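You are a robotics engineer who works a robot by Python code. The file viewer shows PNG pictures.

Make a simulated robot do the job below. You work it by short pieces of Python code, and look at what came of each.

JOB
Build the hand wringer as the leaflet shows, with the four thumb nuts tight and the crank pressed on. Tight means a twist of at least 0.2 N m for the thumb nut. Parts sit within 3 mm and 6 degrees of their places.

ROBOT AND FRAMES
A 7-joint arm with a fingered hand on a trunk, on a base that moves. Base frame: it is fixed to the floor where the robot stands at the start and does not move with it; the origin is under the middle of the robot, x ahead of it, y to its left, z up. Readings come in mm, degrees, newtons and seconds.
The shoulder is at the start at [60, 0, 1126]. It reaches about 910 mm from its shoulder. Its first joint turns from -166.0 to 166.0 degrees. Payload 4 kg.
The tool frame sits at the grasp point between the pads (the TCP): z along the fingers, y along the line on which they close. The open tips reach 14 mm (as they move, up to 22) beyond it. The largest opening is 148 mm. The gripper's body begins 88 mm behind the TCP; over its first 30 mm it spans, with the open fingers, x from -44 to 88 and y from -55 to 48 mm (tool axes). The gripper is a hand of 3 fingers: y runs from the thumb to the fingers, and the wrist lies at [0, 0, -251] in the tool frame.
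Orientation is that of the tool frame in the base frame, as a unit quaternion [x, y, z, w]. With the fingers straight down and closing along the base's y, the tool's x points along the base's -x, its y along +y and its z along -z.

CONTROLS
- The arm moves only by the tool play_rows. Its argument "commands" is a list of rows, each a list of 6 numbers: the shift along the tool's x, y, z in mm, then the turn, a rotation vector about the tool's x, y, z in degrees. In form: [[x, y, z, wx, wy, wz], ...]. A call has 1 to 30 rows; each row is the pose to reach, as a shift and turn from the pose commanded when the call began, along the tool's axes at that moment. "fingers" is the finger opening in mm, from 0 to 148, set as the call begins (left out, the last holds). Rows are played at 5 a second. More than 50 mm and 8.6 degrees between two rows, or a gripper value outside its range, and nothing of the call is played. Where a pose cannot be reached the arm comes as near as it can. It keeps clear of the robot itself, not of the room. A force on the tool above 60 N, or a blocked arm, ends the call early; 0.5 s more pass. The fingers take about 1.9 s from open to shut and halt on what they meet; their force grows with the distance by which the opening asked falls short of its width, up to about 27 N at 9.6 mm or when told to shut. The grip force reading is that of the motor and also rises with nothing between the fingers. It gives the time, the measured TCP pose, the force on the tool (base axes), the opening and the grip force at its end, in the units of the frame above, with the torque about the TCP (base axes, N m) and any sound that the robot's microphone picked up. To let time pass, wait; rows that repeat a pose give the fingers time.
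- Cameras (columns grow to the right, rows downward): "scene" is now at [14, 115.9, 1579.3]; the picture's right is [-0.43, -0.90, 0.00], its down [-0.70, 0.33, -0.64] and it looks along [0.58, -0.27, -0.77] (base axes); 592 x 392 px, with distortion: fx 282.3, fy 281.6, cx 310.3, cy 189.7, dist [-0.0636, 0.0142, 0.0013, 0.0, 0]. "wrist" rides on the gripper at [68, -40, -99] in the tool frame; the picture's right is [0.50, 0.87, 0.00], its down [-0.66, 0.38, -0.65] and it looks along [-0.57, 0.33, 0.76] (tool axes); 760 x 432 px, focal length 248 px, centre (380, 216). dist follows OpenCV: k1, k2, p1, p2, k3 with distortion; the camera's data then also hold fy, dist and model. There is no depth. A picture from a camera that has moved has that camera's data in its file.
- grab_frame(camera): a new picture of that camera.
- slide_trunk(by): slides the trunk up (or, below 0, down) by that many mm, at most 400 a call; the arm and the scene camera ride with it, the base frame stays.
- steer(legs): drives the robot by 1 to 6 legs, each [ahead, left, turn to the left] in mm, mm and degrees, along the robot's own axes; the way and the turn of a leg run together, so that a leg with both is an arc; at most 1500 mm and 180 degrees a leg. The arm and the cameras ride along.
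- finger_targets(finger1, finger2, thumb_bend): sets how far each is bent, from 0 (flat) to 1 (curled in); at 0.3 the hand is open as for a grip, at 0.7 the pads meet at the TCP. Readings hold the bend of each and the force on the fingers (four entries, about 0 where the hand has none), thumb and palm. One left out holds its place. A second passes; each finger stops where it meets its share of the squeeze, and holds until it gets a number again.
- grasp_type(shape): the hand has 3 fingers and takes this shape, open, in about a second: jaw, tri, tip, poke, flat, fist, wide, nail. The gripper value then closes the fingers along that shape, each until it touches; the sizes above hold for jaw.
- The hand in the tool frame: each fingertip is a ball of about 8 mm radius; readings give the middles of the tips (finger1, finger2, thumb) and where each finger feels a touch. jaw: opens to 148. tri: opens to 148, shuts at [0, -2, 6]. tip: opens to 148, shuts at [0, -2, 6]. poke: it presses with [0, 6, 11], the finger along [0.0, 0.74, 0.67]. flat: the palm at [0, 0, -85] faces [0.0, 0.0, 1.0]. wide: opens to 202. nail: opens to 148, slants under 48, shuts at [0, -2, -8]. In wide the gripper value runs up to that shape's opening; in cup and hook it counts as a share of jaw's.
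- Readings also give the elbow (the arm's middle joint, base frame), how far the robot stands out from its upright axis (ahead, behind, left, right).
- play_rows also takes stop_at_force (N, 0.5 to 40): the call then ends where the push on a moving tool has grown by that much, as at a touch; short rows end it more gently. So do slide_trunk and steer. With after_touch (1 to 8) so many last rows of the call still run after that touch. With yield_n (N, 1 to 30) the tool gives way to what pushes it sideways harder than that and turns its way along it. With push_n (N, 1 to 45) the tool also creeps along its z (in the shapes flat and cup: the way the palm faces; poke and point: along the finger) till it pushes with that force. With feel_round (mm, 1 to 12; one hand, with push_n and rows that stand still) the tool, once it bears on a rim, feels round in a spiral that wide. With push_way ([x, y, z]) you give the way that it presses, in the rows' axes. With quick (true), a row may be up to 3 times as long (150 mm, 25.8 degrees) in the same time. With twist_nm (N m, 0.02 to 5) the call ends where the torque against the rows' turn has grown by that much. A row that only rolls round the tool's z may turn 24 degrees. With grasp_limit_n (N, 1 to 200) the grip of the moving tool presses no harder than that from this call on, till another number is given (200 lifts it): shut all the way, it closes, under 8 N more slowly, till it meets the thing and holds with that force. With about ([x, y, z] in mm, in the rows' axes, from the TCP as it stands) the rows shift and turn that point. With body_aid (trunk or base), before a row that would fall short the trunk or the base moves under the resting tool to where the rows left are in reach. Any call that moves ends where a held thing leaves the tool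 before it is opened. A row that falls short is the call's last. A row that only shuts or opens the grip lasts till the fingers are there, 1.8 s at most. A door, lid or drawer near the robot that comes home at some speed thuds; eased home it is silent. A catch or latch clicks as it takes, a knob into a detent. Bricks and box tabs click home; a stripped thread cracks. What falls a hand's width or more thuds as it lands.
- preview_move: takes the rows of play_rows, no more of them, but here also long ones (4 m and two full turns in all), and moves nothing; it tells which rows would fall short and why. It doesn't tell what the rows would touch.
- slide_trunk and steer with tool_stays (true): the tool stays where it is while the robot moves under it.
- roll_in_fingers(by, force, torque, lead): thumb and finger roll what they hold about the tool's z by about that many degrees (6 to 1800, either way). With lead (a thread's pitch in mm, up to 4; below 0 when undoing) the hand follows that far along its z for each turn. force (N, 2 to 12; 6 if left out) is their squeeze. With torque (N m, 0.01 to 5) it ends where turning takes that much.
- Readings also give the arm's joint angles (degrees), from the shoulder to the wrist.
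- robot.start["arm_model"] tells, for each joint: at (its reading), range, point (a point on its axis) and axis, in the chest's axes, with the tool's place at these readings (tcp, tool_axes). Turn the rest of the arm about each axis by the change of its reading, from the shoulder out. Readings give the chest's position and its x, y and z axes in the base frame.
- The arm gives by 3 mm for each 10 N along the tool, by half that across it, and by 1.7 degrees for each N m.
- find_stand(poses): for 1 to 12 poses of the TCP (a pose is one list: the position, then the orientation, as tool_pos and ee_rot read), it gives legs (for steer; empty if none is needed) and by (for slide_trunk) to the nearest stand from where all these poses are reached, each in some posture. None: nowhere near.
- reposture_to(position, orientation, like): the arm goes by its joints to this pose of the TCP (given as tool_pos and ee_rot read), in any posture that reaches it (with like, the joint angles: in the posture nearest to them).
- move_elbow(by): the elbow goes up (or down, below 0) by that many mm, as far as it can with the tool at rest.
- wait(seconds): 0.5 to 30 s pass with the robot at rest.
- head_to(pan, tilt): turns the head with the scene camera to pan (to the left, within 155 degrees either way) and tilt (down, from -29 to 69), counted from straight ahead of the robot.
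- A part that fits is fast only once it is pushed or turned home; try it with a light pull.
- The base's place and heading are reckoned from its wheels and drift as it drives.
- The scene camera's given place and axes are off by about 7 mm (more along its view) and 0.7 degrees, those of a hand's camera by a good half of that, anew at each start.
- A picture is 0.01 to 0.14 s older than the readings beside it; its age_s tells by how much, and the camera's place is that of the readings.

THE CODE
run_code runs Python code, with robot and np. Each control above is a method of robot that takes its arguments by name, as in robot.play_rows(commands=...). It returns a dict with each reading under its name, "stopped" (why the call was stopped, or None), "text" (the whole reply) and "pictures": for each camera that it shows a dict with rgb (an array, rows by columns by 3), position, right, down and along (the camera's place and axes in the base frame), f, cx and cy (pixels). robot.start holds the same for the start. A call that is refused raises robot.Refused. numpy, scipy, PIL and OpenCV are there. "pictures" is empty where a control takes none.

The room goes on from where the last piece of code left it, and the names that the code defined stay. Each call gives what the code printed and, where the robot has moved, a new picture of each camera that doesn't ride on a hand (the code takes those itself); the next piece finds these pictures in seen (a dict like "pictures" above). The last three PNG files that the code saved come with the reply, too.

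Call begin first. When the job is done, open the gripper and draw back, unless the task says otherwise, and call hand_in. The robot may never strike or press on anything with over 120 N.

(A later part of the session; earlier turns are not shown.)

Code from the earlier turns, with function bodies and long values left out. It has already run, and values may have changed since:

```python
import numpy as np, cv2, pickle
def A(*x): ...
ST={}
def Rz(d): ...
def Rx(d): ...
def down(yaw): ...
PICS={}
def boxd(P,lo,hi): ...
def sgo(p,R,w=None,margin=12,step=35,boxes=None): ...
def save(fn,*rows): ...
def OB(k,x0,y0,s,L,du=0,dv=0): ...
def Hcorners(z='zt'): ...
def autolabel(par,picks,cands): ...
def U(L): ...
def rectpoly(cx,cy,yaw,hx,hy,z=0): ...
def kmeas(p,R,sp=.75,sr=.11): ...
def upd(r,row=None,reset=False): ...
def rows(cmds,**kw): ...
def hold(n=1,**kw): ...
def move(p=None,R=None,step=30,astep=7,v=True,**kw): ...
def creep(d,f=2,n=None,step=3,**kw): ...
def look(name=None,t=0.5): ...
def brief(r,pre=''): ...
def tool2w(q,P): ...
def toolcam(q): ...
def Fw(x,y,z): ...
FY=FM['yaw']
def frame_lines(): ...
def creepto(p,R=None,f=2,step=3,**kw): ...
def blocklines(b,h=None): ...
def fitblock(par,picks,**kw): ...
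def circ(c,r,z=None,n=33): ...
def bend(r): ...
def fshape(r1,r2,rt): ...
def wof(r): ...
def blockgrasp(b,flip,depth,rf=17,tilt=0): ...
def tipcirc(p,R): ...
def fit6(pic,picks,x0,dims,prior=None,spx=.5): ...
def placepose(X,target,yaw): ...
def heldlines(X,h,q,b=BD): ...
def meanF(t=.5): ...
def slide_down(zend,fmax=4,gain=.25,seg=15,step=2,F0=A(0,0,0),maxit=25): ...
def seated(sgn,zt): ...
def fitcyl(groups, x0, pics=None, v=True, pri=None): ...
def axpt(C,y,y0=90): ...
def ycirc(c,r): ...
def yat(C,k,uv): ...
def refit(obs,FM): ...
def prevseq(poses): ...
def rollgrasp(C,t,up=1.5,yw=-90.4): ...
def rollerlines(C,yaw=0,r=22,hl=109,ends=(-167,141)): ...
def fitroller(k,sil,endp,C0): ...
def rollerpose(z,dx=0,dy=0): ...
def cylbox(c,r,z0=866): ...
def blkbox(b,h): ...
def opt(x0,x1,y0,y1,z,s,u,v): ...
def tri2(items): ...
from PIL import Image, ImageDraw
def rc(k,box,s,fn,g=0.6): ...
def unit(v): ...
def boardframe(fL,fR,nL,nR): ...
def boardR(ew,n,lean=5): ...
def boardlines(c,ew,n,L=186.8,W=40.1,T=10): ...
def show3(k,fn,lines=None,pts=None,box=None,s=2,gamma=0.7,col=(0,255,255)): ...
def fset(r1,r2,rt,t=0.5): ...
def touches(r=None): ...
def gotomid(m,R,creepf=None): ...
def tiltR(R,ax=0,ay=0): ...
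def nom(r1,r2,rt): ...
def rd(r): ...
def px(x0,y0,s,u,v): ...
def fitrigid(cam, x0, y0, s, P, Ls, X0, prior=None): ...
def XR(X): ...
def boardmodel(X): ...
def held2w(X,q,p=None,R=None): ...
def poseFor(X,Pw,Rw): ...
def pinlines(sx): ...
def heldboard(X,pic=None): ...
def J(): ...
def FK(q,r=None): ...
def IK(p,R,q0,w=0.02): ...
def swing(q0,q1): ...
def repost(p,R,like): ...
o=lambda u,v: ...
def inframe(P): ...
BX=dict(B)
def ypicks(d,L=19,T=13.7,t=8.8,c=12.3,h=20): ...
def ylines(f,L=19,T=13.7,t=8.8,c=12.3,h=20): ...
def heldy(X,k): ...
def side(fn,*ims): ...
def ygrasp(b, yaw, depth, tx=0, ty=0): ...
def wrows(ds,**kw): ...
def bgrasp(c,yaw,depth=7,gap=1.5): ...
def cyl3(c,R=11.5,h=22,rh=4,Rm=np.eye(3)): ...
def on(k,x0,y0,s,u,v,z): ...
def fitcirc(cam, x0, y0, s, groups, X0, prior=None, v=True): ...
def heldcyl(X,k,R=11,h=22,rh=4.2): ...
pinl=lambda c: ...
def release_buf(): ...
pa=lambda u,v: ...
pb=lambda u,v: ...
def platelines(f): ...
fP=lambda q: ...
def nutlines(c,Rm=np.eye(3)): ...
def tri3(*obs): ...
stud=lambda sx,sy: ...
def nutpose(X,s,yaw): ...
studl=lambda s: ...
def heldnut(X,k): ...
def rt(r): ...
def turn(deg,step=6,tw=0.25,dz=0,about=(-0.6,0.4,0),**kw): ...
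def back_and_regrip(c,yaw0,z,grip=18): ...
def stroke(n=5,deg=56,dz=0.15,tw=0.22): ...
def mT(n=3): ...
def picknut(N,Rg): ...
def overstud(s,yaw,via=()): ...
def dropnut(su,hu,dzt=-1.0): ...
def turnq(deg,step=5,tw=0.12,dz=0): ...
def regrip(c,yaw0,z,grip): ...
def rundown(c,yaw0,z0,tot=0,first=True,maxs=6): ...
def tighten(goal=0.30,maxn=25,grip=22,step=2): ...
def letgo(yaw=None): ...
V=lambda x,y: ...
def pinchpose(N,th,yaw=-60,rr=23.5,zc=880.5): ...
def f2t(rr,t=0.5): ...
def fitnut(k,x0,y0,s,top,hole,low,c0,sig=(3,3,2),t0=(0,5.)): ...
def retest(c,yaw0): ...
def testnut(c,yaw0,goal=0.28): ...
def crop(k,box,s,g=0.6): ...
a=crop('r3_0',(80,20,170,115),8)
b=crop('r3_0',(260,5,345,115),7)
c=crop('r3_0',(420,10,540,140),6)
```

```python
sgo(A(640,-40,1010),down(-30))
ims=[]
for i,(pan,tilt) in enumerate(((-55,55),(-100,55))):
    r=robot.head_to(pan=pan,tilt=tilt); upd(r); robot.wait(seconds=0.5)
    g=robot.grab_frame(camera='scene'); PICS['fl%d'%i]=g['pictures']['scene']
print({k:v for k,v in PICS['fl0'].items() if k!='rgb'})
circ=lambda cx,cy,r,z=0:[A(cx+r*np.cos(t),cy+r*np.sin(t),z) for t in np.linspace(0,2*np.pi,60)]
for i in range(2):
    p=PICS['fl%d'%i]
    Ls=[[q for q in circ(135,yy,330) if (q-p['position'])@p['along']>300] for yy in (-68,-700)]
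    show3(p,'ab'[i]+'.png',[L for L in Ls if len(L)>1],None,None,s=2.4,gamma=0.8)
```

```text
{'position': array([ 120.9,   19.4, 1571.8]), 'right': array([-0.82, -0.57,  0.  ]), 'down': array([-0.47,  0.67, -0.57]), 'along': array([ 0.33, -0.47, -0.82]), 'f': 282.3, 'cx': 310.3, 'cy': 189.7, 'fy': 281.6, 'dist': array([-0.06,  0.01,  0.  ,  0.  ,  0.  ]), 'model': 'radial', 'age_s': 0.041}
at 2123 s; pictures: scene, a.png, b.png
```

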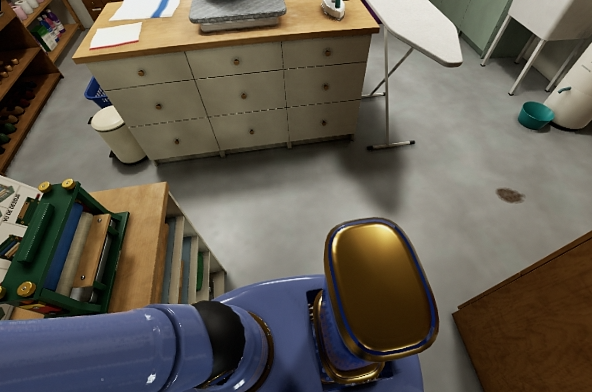

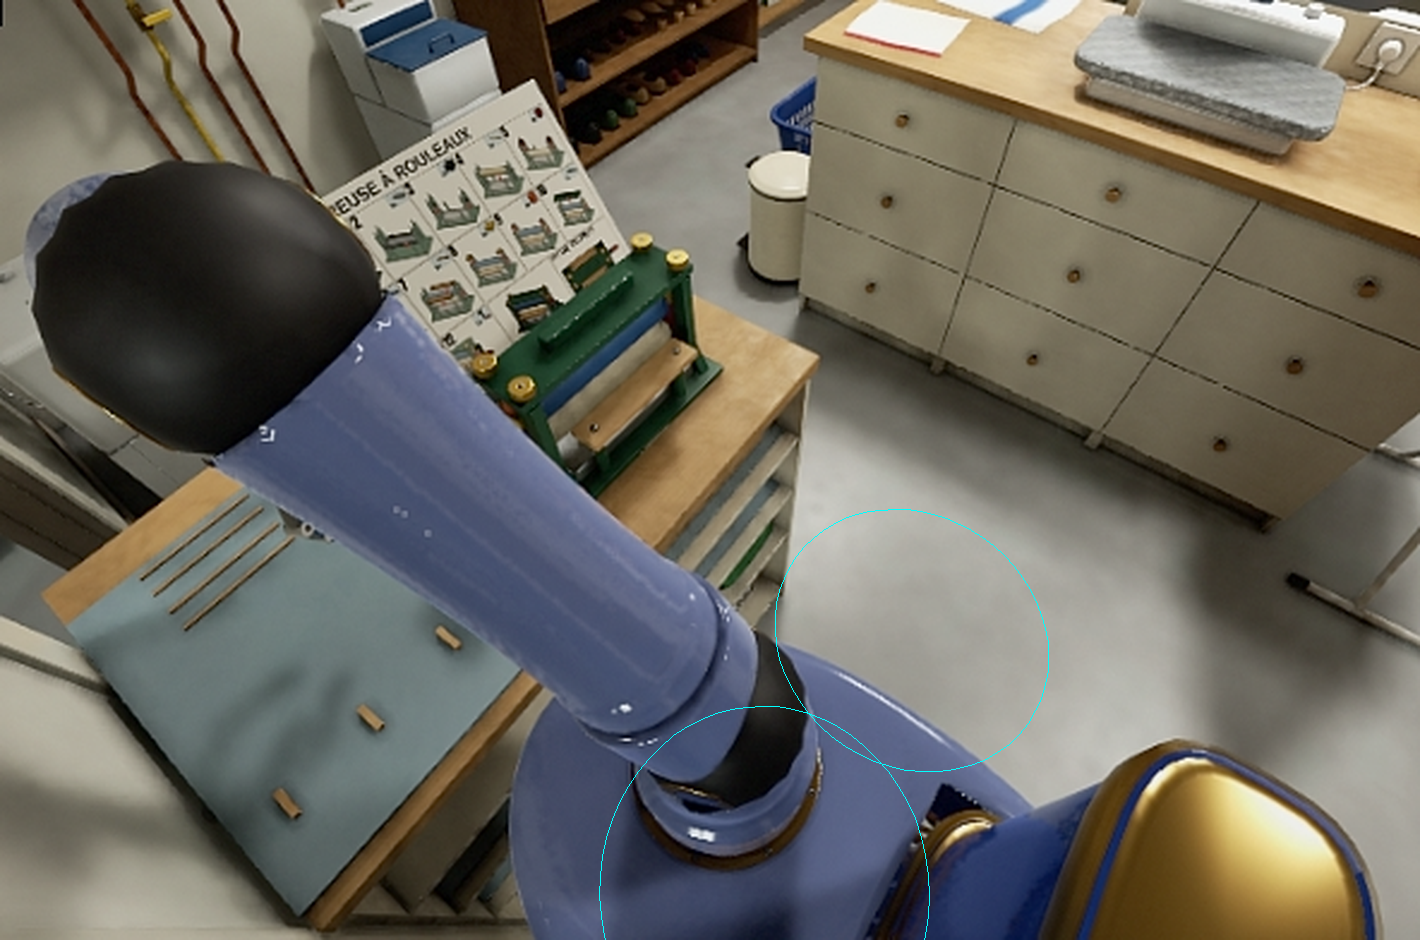

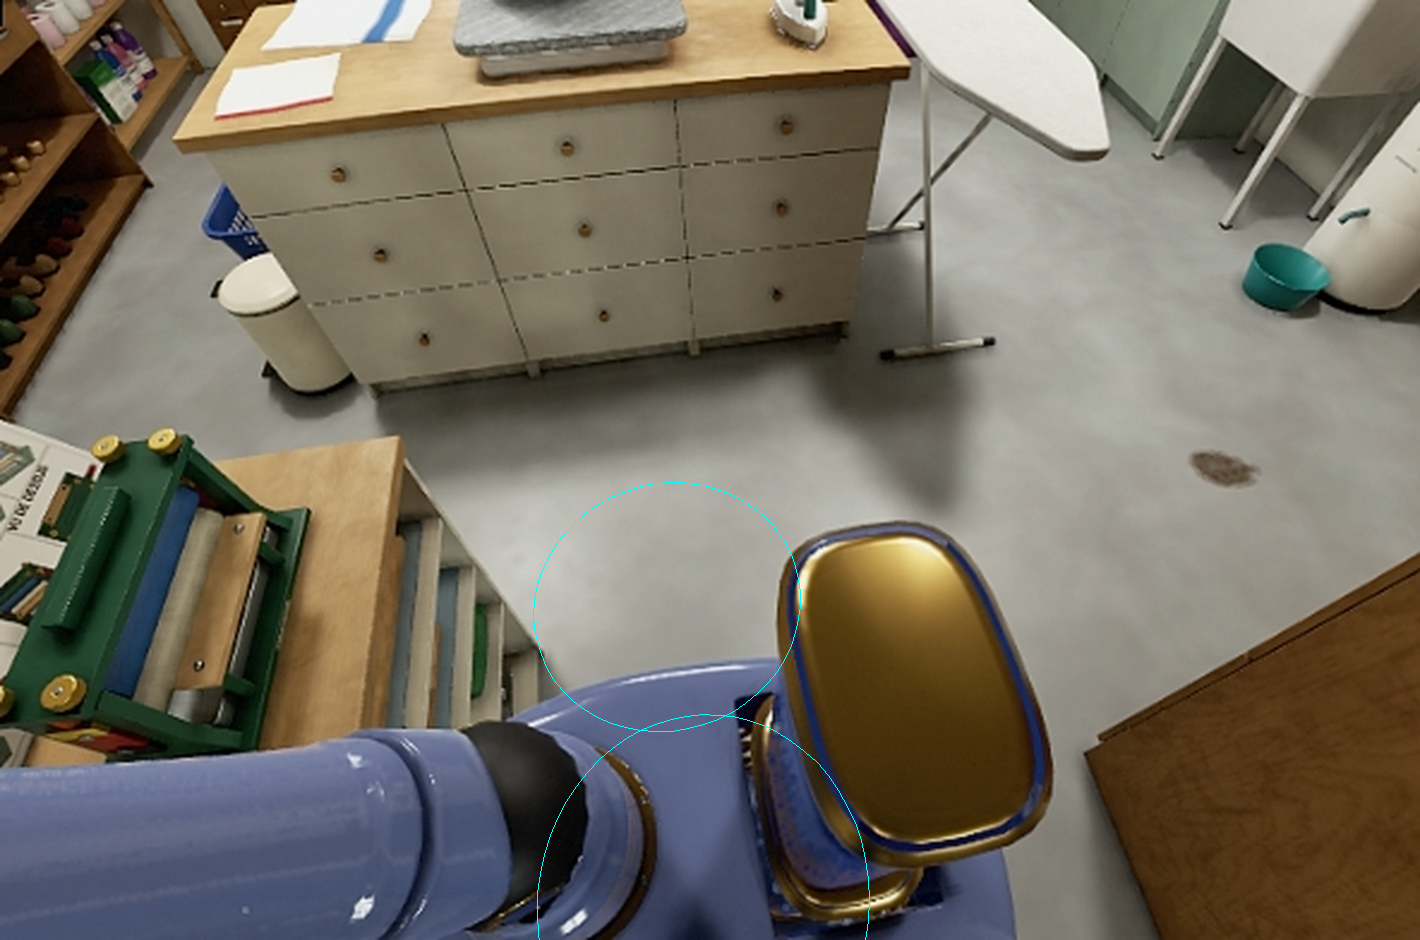

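```python
r=robot.head_to(pan=-145,tilt=62); upd(r); robot.wait(seconds=0.5)
PICS['fl2']=robot.grab_frame(camera='scene')['pictures']['scene']
show3('fl2','a.png',s=2.4,gamma=0.8)
for z in (0,400,700,900,1100): print(z,on('fl1',0,0,2.4,1086,752,z),on('fl1',0,0,2.4,1100,736,z),on('fl1',0,0,2.4,1419,555,z),on('fl1',0,0,2.4,1165,935,z))
print('table',on('fl0',0,0,2.4,818,357,864),on('fl0',0,0,2.4,310,925,864),on('fl1',0,0,2.4,400,437,864),on('fl1',0,0,2.4,372,725,864))
print('chest',on('fl1',0,0,2.4,378,395,0),on('fl1',0,0,2.4,848,335,0),on('fl1',0,0,2.4,885,358,0))
r=robot.head_to(pan=-5,tilt=50); upd(r)
```

```text
0 [-731.11 -160.32    0.  ] [-777.63 -185.94    0.  ] [-1865.41  -443.63     0.  ] [-737.07  190.04    0.  ]
400 [-528.92 -117.84  400.  ] [-563.6  -136.94  400.  ] [-1374.55  -329.05   400.  ] [-533.36  143.36  400.  ]
700 [-377.28  -85.98  700.  ] [-403.08 -100.19  700.  ] [-1006.41  -243.12   700.  ] [-380.58  108.35  700.  ]
900 [-276.18  -64.74  900.  ] [-296.06  -75.69  900.  ] [-760.99 -185.83  900.  ] [-278.73   85.01  900.  ]
1100 [-175.08  -43.5  1100.  ] [-189.05  -51.19 1100.  ] [-515.56 -128.54 1100.  ] [-176.87   61.66 1100.  ]
table [ 420.77 -588.2   864.  ] [430.1 250.8 864. ] [ 421.93 -593.    864.  ] [ 410.   -218.74  864.  ]
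chest [  948.69 -1505.74     0.  ] [ -541.69 -1497.46    -0.  ] [ -630.88 -1378.14     0.  ]
at 2127 s; pictures: scene, a.png
```

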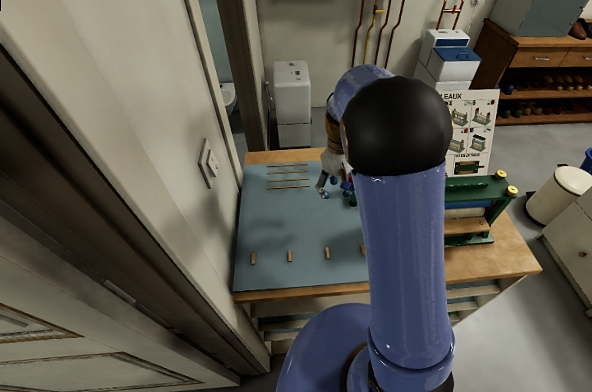

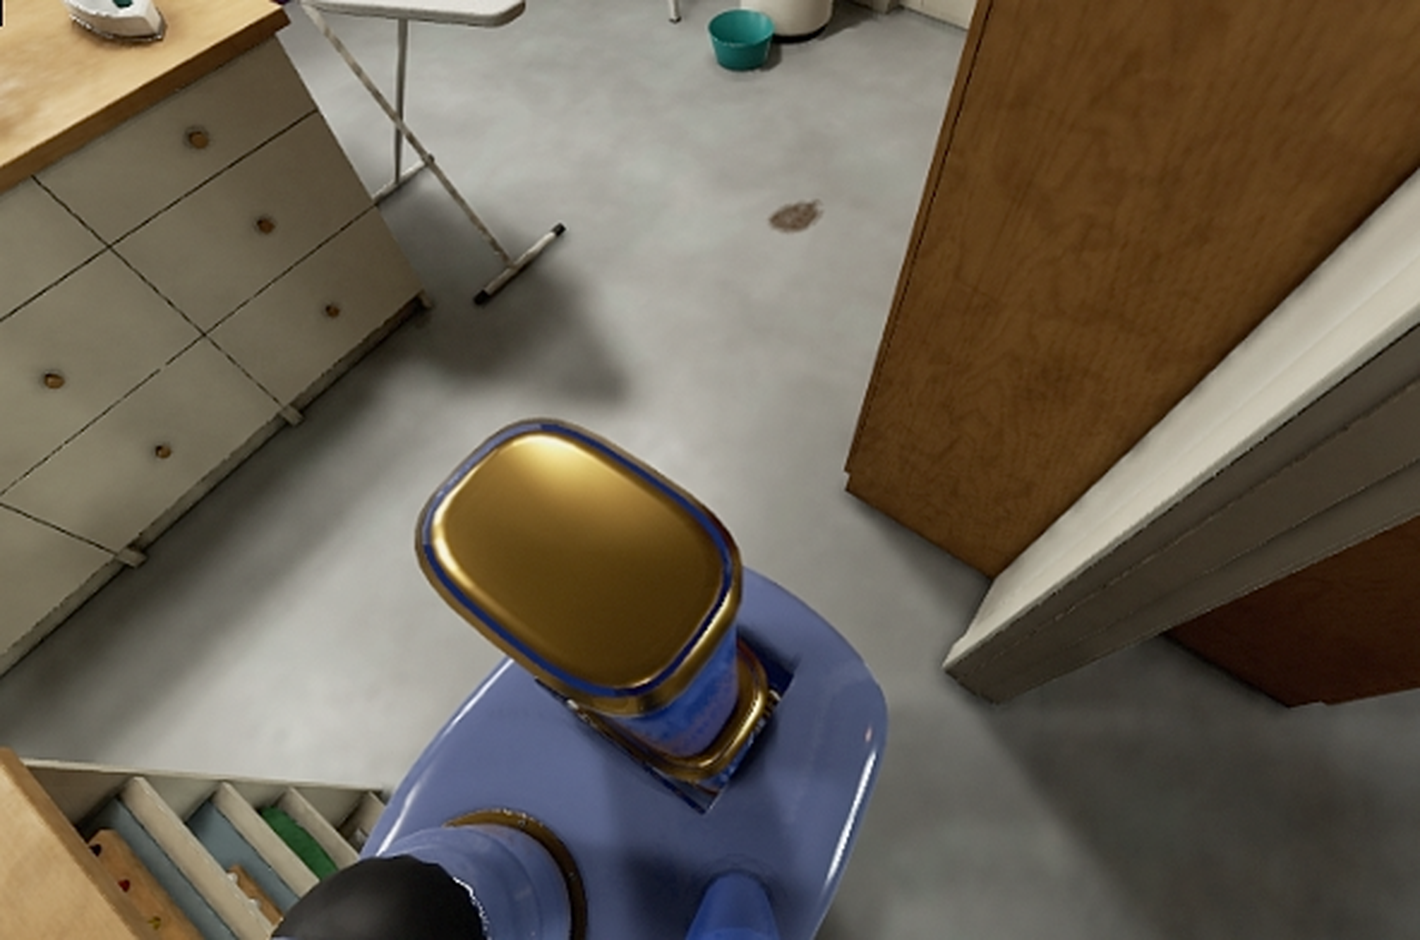

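```python
RF=Rz(FY)@Rx(90)@down(-180); print(RF)
pF=Fw(0,-163,939.5); print(pF)
for bx,by,dz in ((120,-600,0),(120,-700,0),(120,-780,0),(120,-700,-120),(120,-780,-120)):
    sh=A(137.8-bx,-68.6-by,-dz)
    for dy in (0,-80):
        q,e=IK(pF+sh+A(0,dy,0),RF,A(10,50,0,90,70,80,0)); print(bx,by,dz,dy,np.round(q),round(float(e),3))
sgo(A(660,-80,1000),down(-90)); sgo(A(680,-108,975),down(-90)); J()
look('cr1'); PICS['cr0']=PICS['c0']; show3('cr1','a.png',None,None,(280,90,480,260),s=6,gamma=0.6)
```

```text
[[ 1.    0.    0.02]
 [-0.02 -0.    1.  ]
 [ 0.   -1.   -0.  ]]
[ 584.17 -512.47  939.5 ]
120 -600 0 0 [ 17.  64.  -6. 102.  73.  99.  12.] 0.0
120 -600 0 -80 [ 23.  66. -10.  94.  67. 107.  14.] 0.001
120 -700 0 0 [ 10.  62.   1. 108.  82.  91.  10.] 0.0
120 -700 0 -80 [ 16.  63.  -4. 104.  74.  97.  11.] 0.0
120 -780 0 0 [  3.  62.   7. 109.  90.  84.   9.] 0.001
120 -780 0 -80 [ 10.  62.   1. 108.  82.  91.  10.] 0.0
120 -700 -120 0 [ 10.  43.   1. 116.  82.  92.  21.] 0.0
120 -700 -120 -80 [ 16.  44.  -5. 112.  75. 100.  22.] 0.0
120 -780 -120 0 [  3.  43.   7. 117.  91.  85.  20.] 0.001
120 -780 -120 -80 [ 10.  43.   1. 116.  82.  92.  21.] 0.0
joints [-20.  35. -33.  96.  23.  55. -22.] turn [220.0, -210.0] elbow [ 411.  -12. 1383.]
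at 2131 s; pictures: scene, a.png
```

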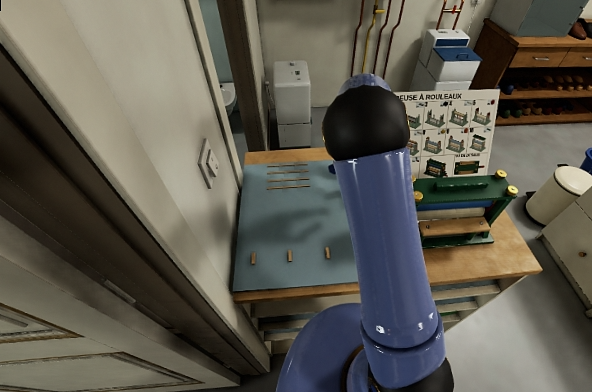

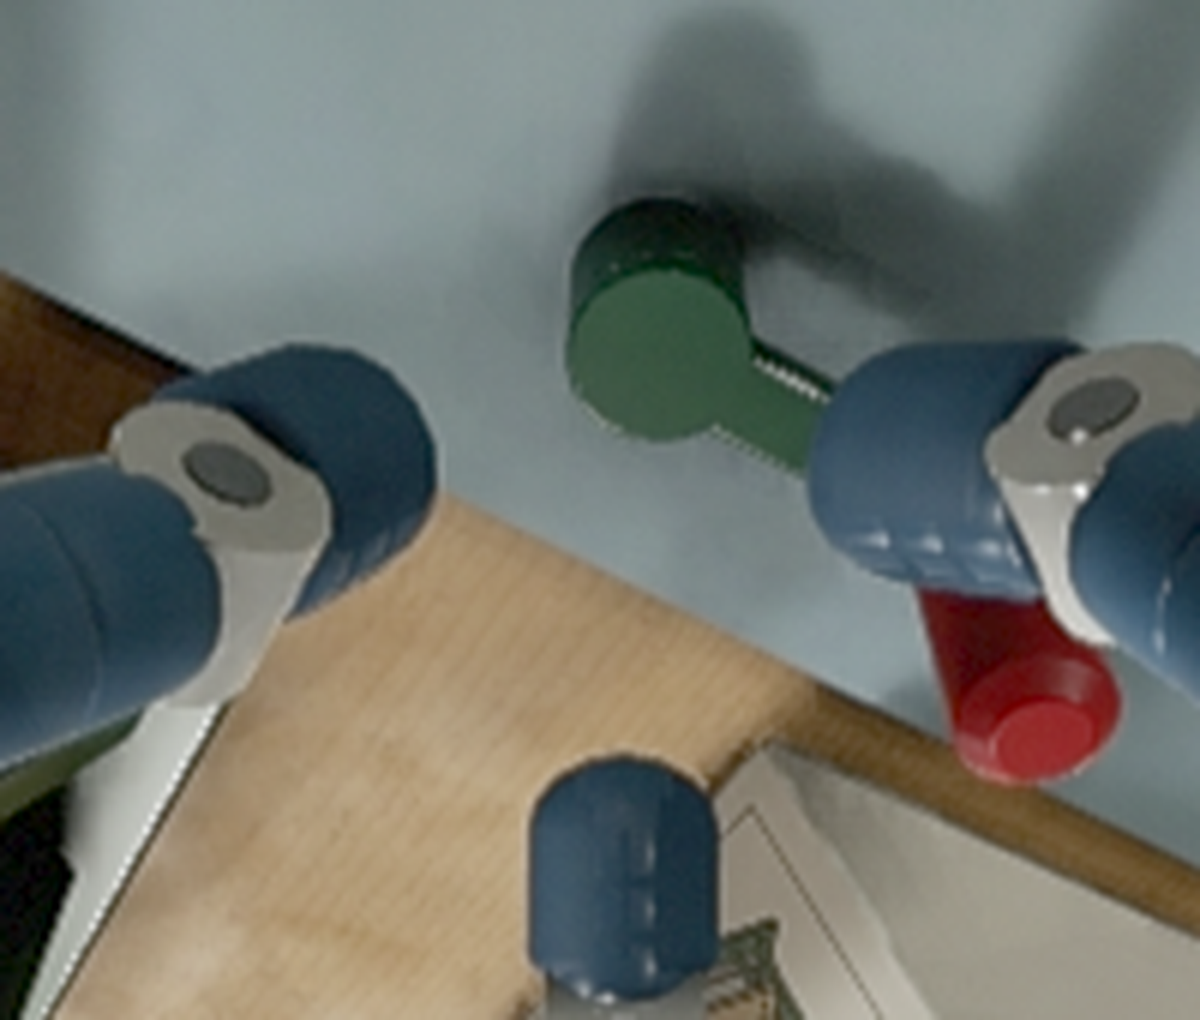

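```python
H=tri3(('cr0',330,110,8,367,313),('cr1',280,90,6,659,354)); print(H)
print('handle top',on('cr1',280,90,6,1046,738,949),on('cr1',280,90,6,1046,738,945), 'dia',np.linalg.norm(on('cr1',280,90,6,567,352,H[2])-on('cr1',280,90,6,752,355,H[2])))
def cranklines(c,R):
    # c: centre of the hub's closed face; R: x along arm, z along handle
    t=np.linspace(0,2*np.pi,40); C=lambda x,z,r:[c+R@A(x+r*np.cos(a),r*np.sin(a),z) for a in t]
    return [C(0,0,13),C(0,-26,13),C(55,0,10),C(55,50,10),C(55,54,6),[c+R@A(11,7,0),c+R@A(55,7,0)],[c+R@A(11,-7,0),c+R@A(55,-7,0)]]
Rg=down(-90)
r=robot.play_rows(commands=[[0,0,0,0,0,0]]*3,fingers=44); upd(r)
move(A(H[0],H[1],975),Rg,v=False); creepto(A(H[0],H[1],922),Rg,2.5,5); rd(ST['r'])
look('cr2'); show3('cr2','a.png',cranklines(H,np.eye(3)),None,(300,100,520,300),s=5,gamma=0.6)
show3('cr1','b.png',cranklines(H,np.eye(3)),None,(330,100,480,240),s=6,gamma=0.6)
```

```text
[ 689.91 -113.62  892.63] [0.79, 0.79]
[ 689.91 -113.62  892.63]
handle top [ 739.58 -109.71  949.  ] [ 742.65 -111.88  945.  ] dia 25.32331680760428
None [ 690.9 -113.8  922.7] [[26.9, 14.5, 5.4], [-26.0, 14.6, 6.5], [-0.5, -30.0, 5.9]] [0.0, 0.1, 0.1, 0.0, 0.0, 0.0] [0.3, 0.6, -0.3]
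[]
at 2135 s; pictures: scene, a.png, b.png
```

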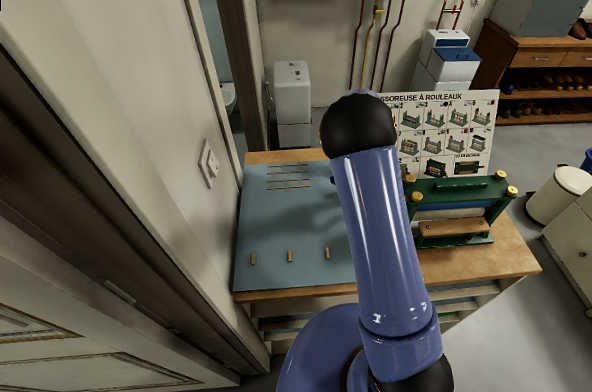

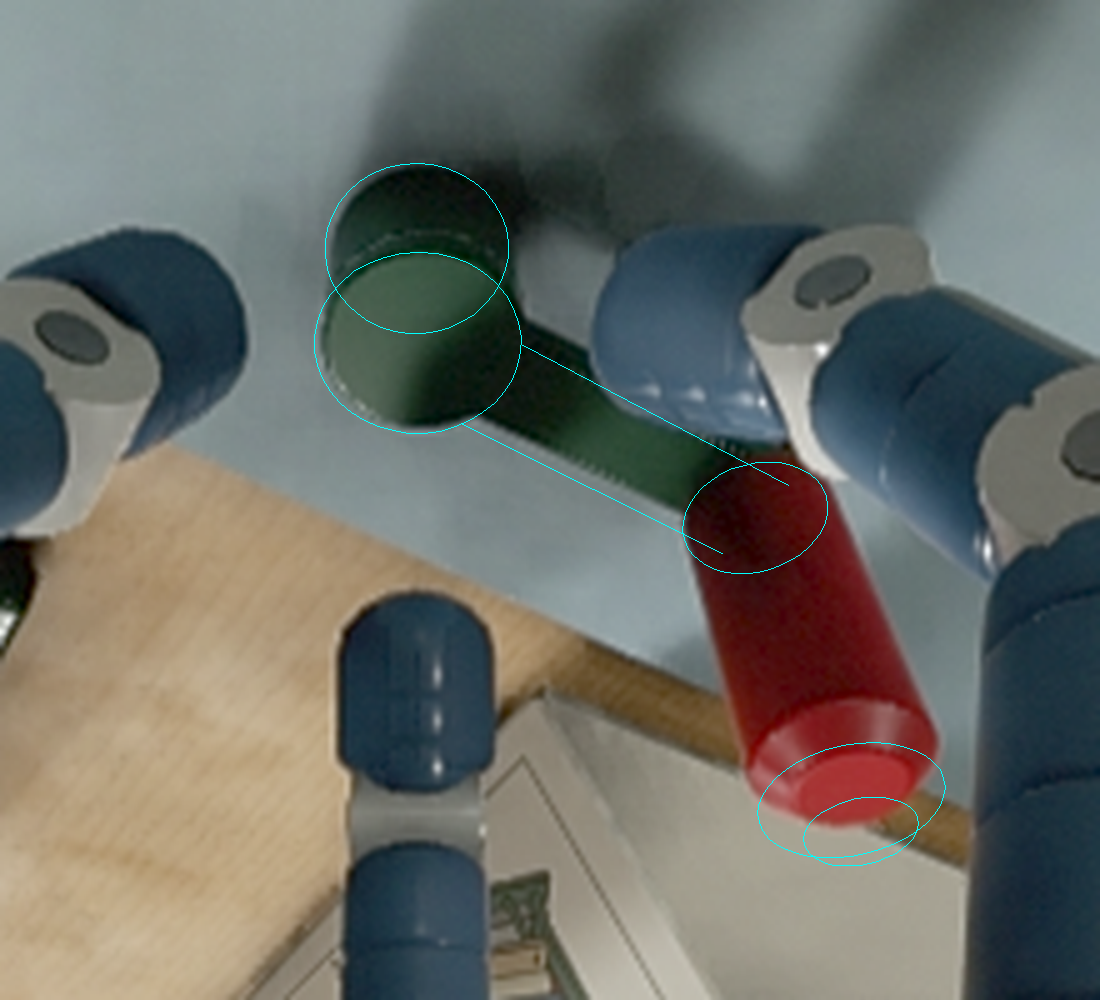

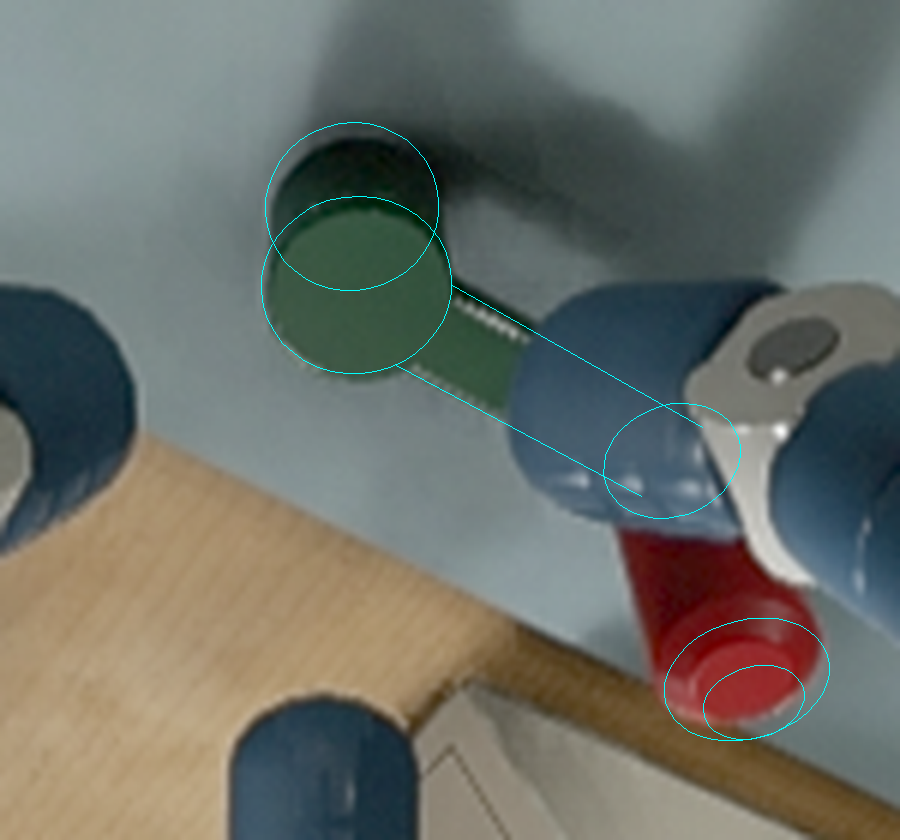

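```python
H=tri3(('cr0',330,110,8,367,313),('cr1',280,90,6,659,354),('cr2',300,100,5,421,339)); 
print(tri3(('cr1',280,90,6,659,354),('cr2',300,100,5,421,339)))
Ht=tri3(('cr1',280,90,6,1046,738),('cr2',300,100,5,855,787)); print(H,Ht,Ht-H)
for z in (891,892,893,894): print(z,on('cr2',300,100,5,421,339,z),on('cr1',280,90,6,659,354,z),on('cr0',330,110,8,367,313,z))
show3('cr2','a.png',None,None,(355,120,425,200),s=12,gamma=0.45)
```

```text
[ 690.32 -113.66  891.21] [0.57, 1.11, 0.57]
[ 695.9  -122.11  872.91] [0.25, 0.25]
[ 695.9  -122.11  872.91]
[ 748.35 -115.37  937.89] [0.46, 0.46]
[ 690.32 -113.66  891.21] [ 748.35 -115.37  937.89] [58.03 -1.71 46.67]
891 [ 690.13 -113.15  891.  ] [ 691.09 -114.75  891.  ] [ 689.92 -113.31  891.  ]
892 [ 689.82 -112.66  892.  ] [ 690.81 -114.35  892.  ] [ 689.43 -113.29  892.  ]
893 [ 689.52 -112.16  893.  ] [ 690.53 -113.94  893.  ] [ 688.95 -113.26  893.  ]
894 [ 689.21 -111.66  894.  ] [ 690.25 -113.54  894.  ] [ 688.46 -113.24  894.  ]
at 2135 s; pictures: a.png
```

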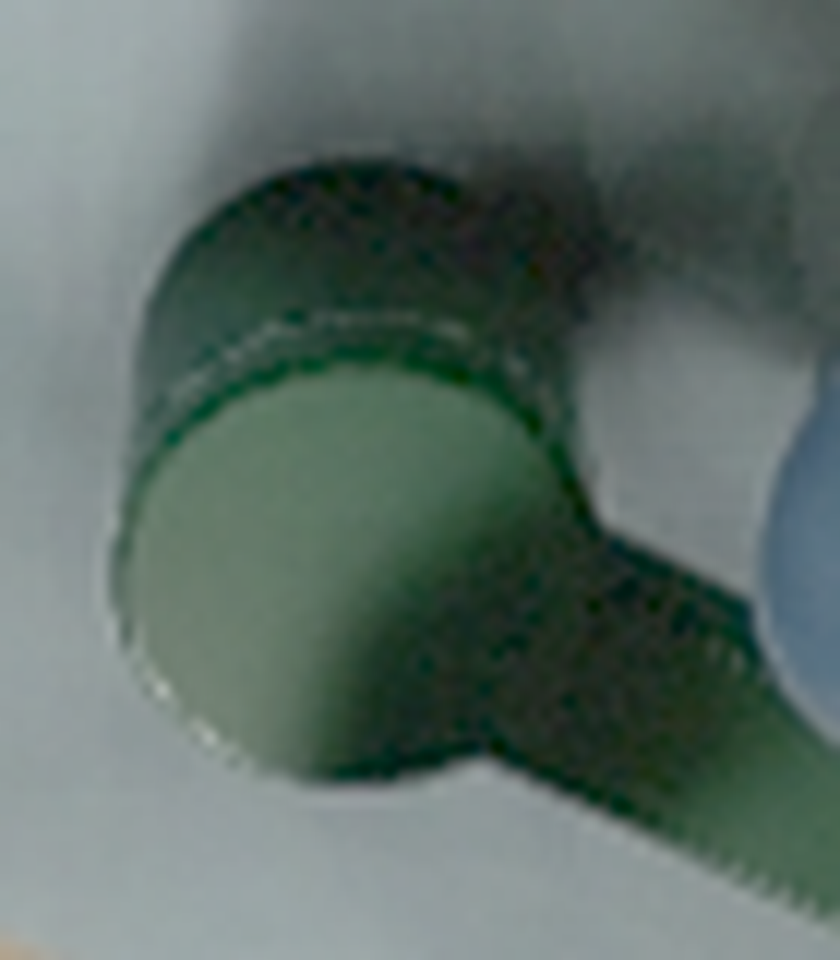

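```python
H=A(689.7,-112.9,892.3)
r=robot.play_rows(commands=[[0,0,0,0,0,0]]*3,fingers=38); upd(r)
creepto(A(H[0],H[1],905),Rg,2.5,4); creepto(A(H[0],H[1],887.5),Rg,2.5,2); rd(ST['r']); assert not ST['r']['stopped']
look('cr3')
r=robot.play_rows(commands=[[0,0,0,0,0,0]]*5,fingers=10,grasp_limit_n=14); upd(r); rd(r)
r=robot.wait(seconds=0.6); upd(r); rd(r)
look('cr4')
def cranklines(c,R):
    t=np.linspace(0,2*np.pi,40); C=lambda x,z,r:[c+R@A(x+r*np.cos(a),r*np.sin(a),z) for a in t]
    return [C(0,0,12.5),C(0,-24.5,12.3),C(55,0,10),C(55,46,10),C(55,50,6),[c+R@A(11,7,0),c+R@A(55,7,0)],[c+R@A(11,-7,0),c+R@A(55,-7,0)]]
show3('cr3','a.png',cranklines(H,np.eye(3)),None,(320,110,540,370),s=4,gamma=0.55)
show3('cr4','b.png',cranklines(H,np.eye(3)),None,(320,110,540,370),s=4,gamma=0.55)
```

```text
None [ 690.3 -113.9  887.5] [[23.2, 13.4, 6.5], [-22.9, 13.2, 6.7], [-0.1, -26.7, 6.0]] [0.0, 0.0, 0.1, 0.0, 0.1, 0.0] [0.0, 0.1, 0.0]
[]
None [ 690.3 -114.   887.4] [[15.9, 9.6, 5.6], [-16.6, 8.4, 5.6], [-0.8, -15.7, 5.2]] [11.4, 12.1, 0.0, 0.0, 11.0, 0.1] [0.8, 0.1, 0.1]
['touch: [[10.3, 8.4, 6.1], [-12.2, 8.0, 6.2], [-0.8, -10.7, 6.4]]']
None [ 690.3 -114.   887.4] [[15.9, 9.6, 5.6], [-16.6, 10.6, 6.0], [-0.8, -15.7, 5.2]] [12.6, 13.2, 0.0, 0.0, 11.4, 0.0] [-0.3, -0.6, 0.2]
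['touch: [[10.9, 8.1, 5.2], [-11.3, 7.8, 5.6], [-0.8, -11.1, 5.2]]']
at 2144 s; pictures: scene, a.png, b.png
```

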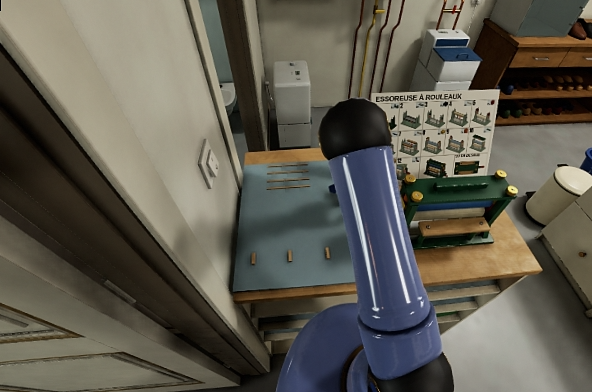

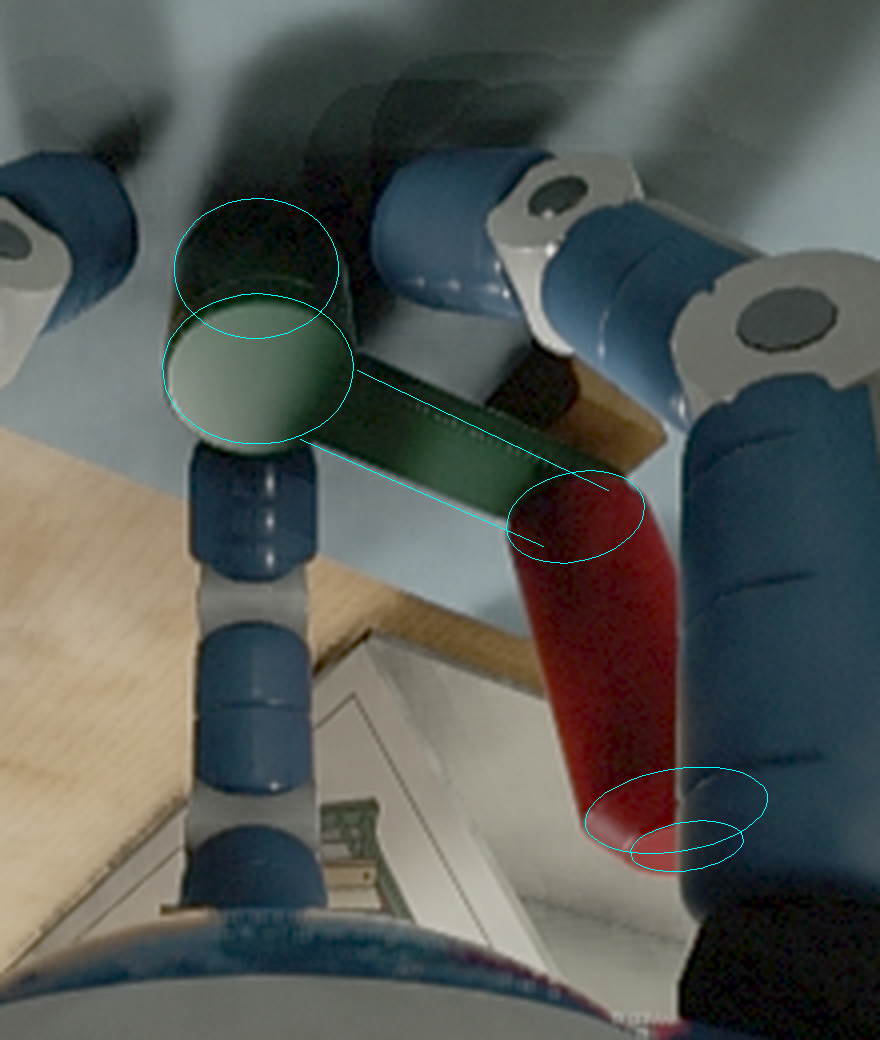

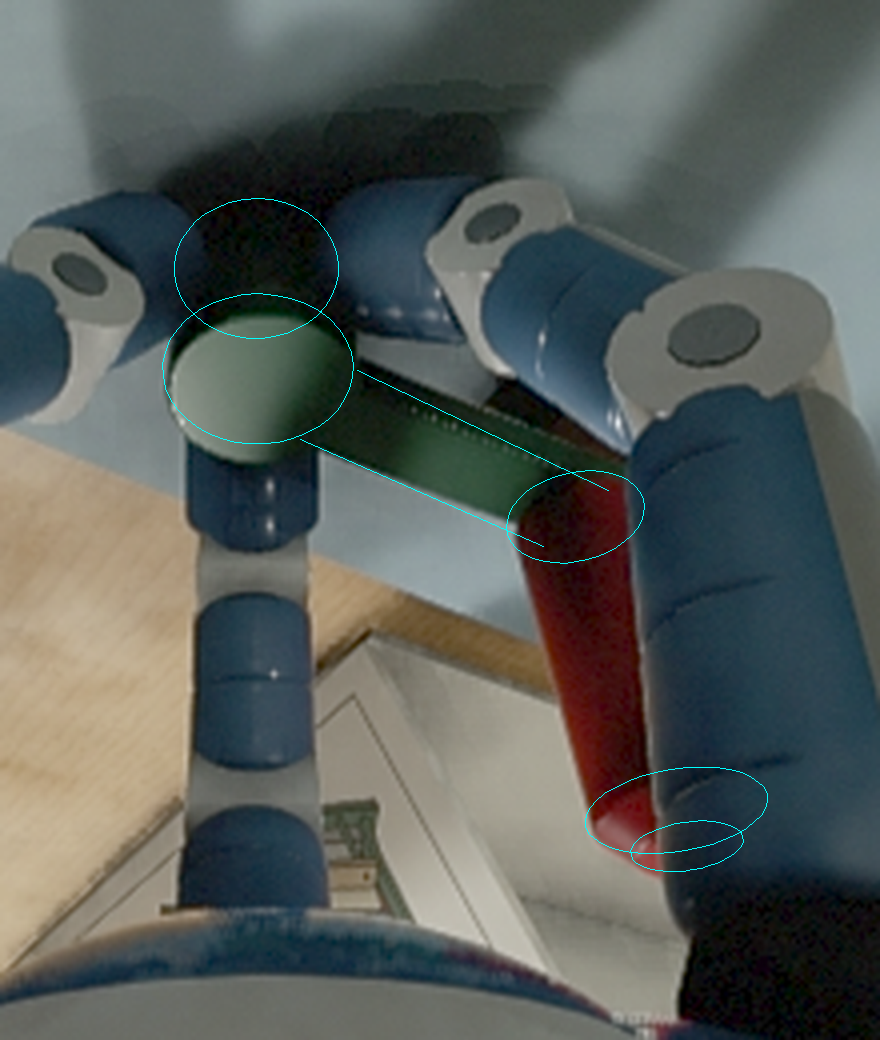

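```python
r=robot.play_rows(commands=[[0,0,0,0,0,0]]*6,grasp_limit_n=26); upd(r); rd(r)
look('cr4'); F0=np.array(ST['r']['mean force']); T0=np.array(ST['r']['wrist_torque']); print(F0,T0)
move(ST['p']+A(0,0,12),Rg,step=2,v=False); rd(ST['r'])
move(ST['p']+A(0,0,25),Rg,step=6,v=False)
look('cr5',1.5); print(ST['r']['mean force'],ST['r']['wrist_torque']); rd(ST['r'])
a=show3('cr4',None,None,None,(340,140,500,340),s=4.5,gamma=0.5); b=show3('cr5',None,None,None,(340,140,500,340),s=4.5,gamma=0.5); side('a.png',a,b)
Image.blend(a,b,0.5).save('b.png')
```

```text
None [ 690.3 -114.   887.5] [[15.5, 9.9, 4.7], [-17.3, 10.3, 5.1], [-0.6, -15.2, 5.4]] [22.8, 25.1, 0.0, 0.0, 21.4, 0.1] [0.2, 1.3, -0.7]
['touch: [[10.8, 8.2, 5.2], [-12.6, 7.9, 5.1], [-1.3, -10.4, 5.3]]']
[-0.03  0.31 -0.24] [0.01 0.03 0.02]
None [ 688.9 -114.1  899. ] [[15.5, 9.9, 4.7], [-17.3, 10.3, 5.1], [0.1, -13.8, 5.2]] [24.4, 27.2, 0.0, 0.0, 21.2, 0.1] [-0.6, 0.2, -1.7]
['touch: [[10.3, 8.8, 5.1], [-11.8, 9.3, 5.2], [-1.3, -10.4, 4.9]]']
[-0.03, -0.05, -0.71] [0.01, 0.03, 0.0]
None [ 688.7 -114.   924.6] [[14.6, 10.5, 5.2], [-17.3, 10.3, 5.1], [0.0, -14.7, 4.6]] [24.6, 27.9, 0.0, 0.0, 19.6, 0.0] [-0.7, -1.4, -0.3]
['touch: [[10.4, 8.9, 5.9], [-11.8, 8.3, 4.5], [-1.0, -10.2, 4.6]]']
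at 2150 s; pictures: scene, a.png, b.png
```

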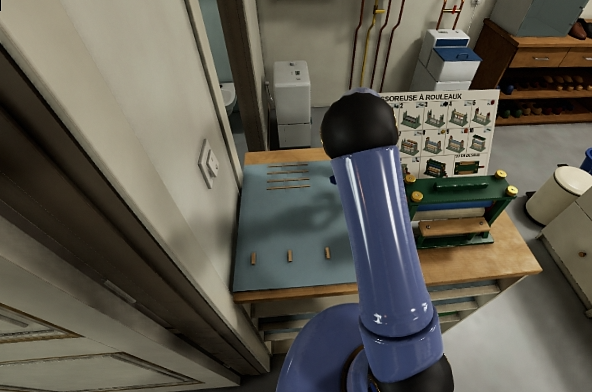

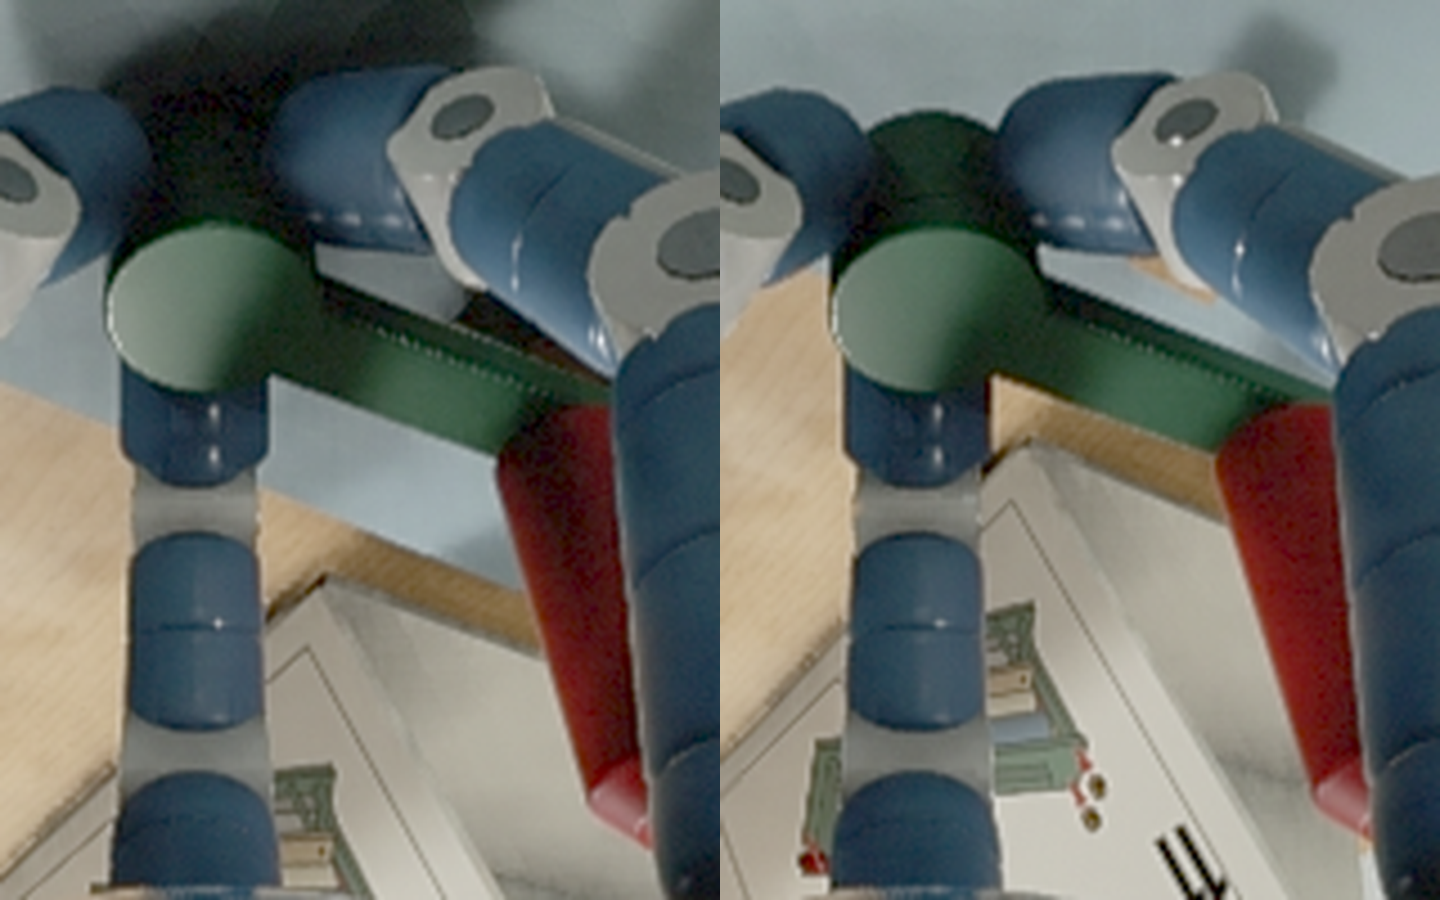

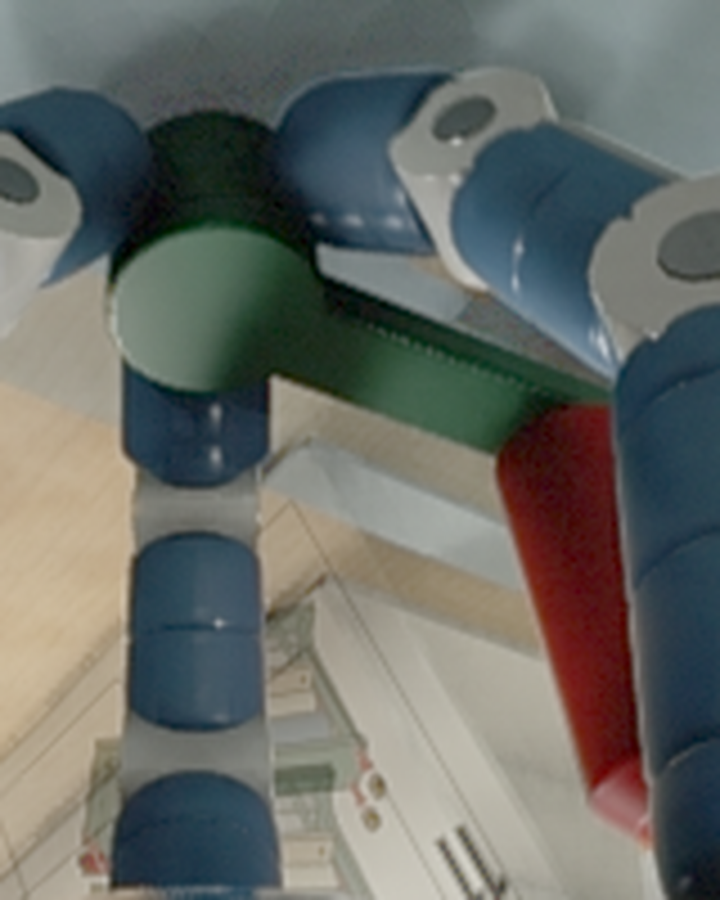

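```python
BX.pop('handle',None)
r=robot.play_rows(commands=[[0,0,0,0,0,0]]*2,grasp_limit_n=20); upd(r)
print(prevseq([(A(680,-100,980),Rg),(A(645,-70,1060),down(-130)),(A(645,-70,1140),down(-180))]))
move(A(680,-100,980),Rg,step=15,v=False); move(A(645,-70,1060),down(-130),step=20,v=False); move(A(645,-70,1140),down(-180),step=20,v=False); J(); rd(ST['r'])
r=robot.head_to(pan=-20,tilt=50); upd(r)
r=robot.steer(legs=[[-18,0,0],[0,-650,0]]); upd(r,reset=True); print(r['text'])
r=robot.head_to(pan=35,tilt=52); upd(r,reset=True)
```

```text
every row is in reach
joints [-45.  26. -62.  89.  23.  79.  71.] turn [130.0, -260.0] elbow [ 333.   23. 1419.]
None [ 644.5  -69.2 1139.7] [[14.9, 10.6, 5.5], [-16.4, 9.9, 5.1], [0.3, -16.4, 5.6]] [19.2, 20.7, 0.0, 0.1, 15.7, 0.0] [0.0, 0.3, -0.6]
['touch: [[11.0, 7.1, 6.0], [-11.0, 7.3, 5.2], [-1.5, -11.8, 5.8]]']
clock: 2161.4
tool_pos: [629.2, -704.3, 1139.3]
ee_rot: [1.0, 0.002, -0.002, 0.0]
contact_force: [-0.6, 0.4, 0.3]
wrist_torque: [0.01, 0.0, 0.01]
grip_width: 20.3
grasp_force: 20.2
shape: tip
bend: [0.65, 0.65, 0.65]
finger forces: [19.2, 19.8, 0.0, 0.0, 17.6, 0.0]
fingertips: [[14.9, 10.6, 5.5], [-16.4, 9.9, 5.1], [0.3, -16.4, 5.6]]
touch: [[11.1, 6.5, 4.9], [-10.6, 7.5, 4.6], [-0.6, -11.5, 6.5]]
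joint angles: [-44.8, 26.1, -61.9, 88.9, 23.3, 79.2, 71.0]
elbow: [320.2, -618.0, 1419.5]
trunk travel left (down, up): [-560.0, 30.0]
robot x, y, heading: [120.5, -711.3, 0.4]
stands out: [604.0, 335.0, 324.0, 322.0]
chest position: [120.7, -707.6, 1124.5]
chest axes: [[1.0, 0.0073, -0.0001], [-0.0073, 1.0, -0.0006], [0.0001, 0.0006, 1.0]]
head pan, tilt: [-20.0, 50.0]
at 2163 s; pictures: scene
```

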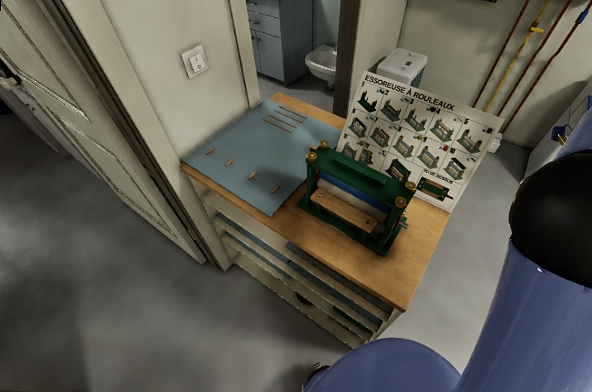

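```python
r=robot.wait(seconds=1.0); upd(r,reset=True); print(r['tool_pos'],r['robot x, y, heading'])
seq=[(A(610,-700,1090),Rx(30)@down(-180)),(A(595,-680,1030),Rx(60)@down(-180)),(A(584,-640,975),RF)]
print(prevseq(seq+[(pF+A(0,-60,0),RF),(pF,RF)]))
for p,R in seq: move(p,R,step=20,astep=5,v=False); J()
rd(ST['r'])
look('sh0')
def shaftlines(y0=-139,y1=-166,d=A(0,0,0)):
    t=np.linspace(0,2*np.pi,40); return [[Fw(6*np.cos(a),y,939.5+6*np.sin(a))+d for a in t] for y in (y0,y1)]
show3('sh0','a.png',shaftlines()+nutlines(A(557.6,-474.5,1056.8))+nutlines(A(612.9,-475,1056.8))+[[Fw(-73.5,147.7,875),Fw(-73.5,-147.7,875),Fw(73.5,-147.7,875),Fw(73.5,147.7,875)]],None,None,s=2,gamma=0.6)
```

```text
[629.2, -704.7, 1139.3] [120.5, -711.0, 0.4]
every row is in reach
joints [-24.  26. -51. 100.  47.  83.  49.] turn [140.0, -230.0] elbow [ 349. -663. 1417.]
joints [ -4.  41. -38. 106.  67.  98.  26.] turn [150.0, -210.0] elbow [ 424. -713. 1360.]
joints [ 20.  58.  -6. 104.  70. 101.  15.] turn [160.0, -260.0] elbow [ 466. -815. 1273.]
None [ 585.4 -640.8  974.8] [[15.3, 8.5, 5.0], [-16.4, 9.4, 4.2], [0.3, -15.8, 5.1]] [18.6, 18.0, 0.0, 0.1, 17.7, 0.1] [-0.9, 1.3, -0.4]
['touch: [[10.7, 5.2, 5.3], [-12.4, 7.0, 4.6], [-0.4, -10.9, 5.9]]']
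at 2170 s; pictures: scene, a.png
```

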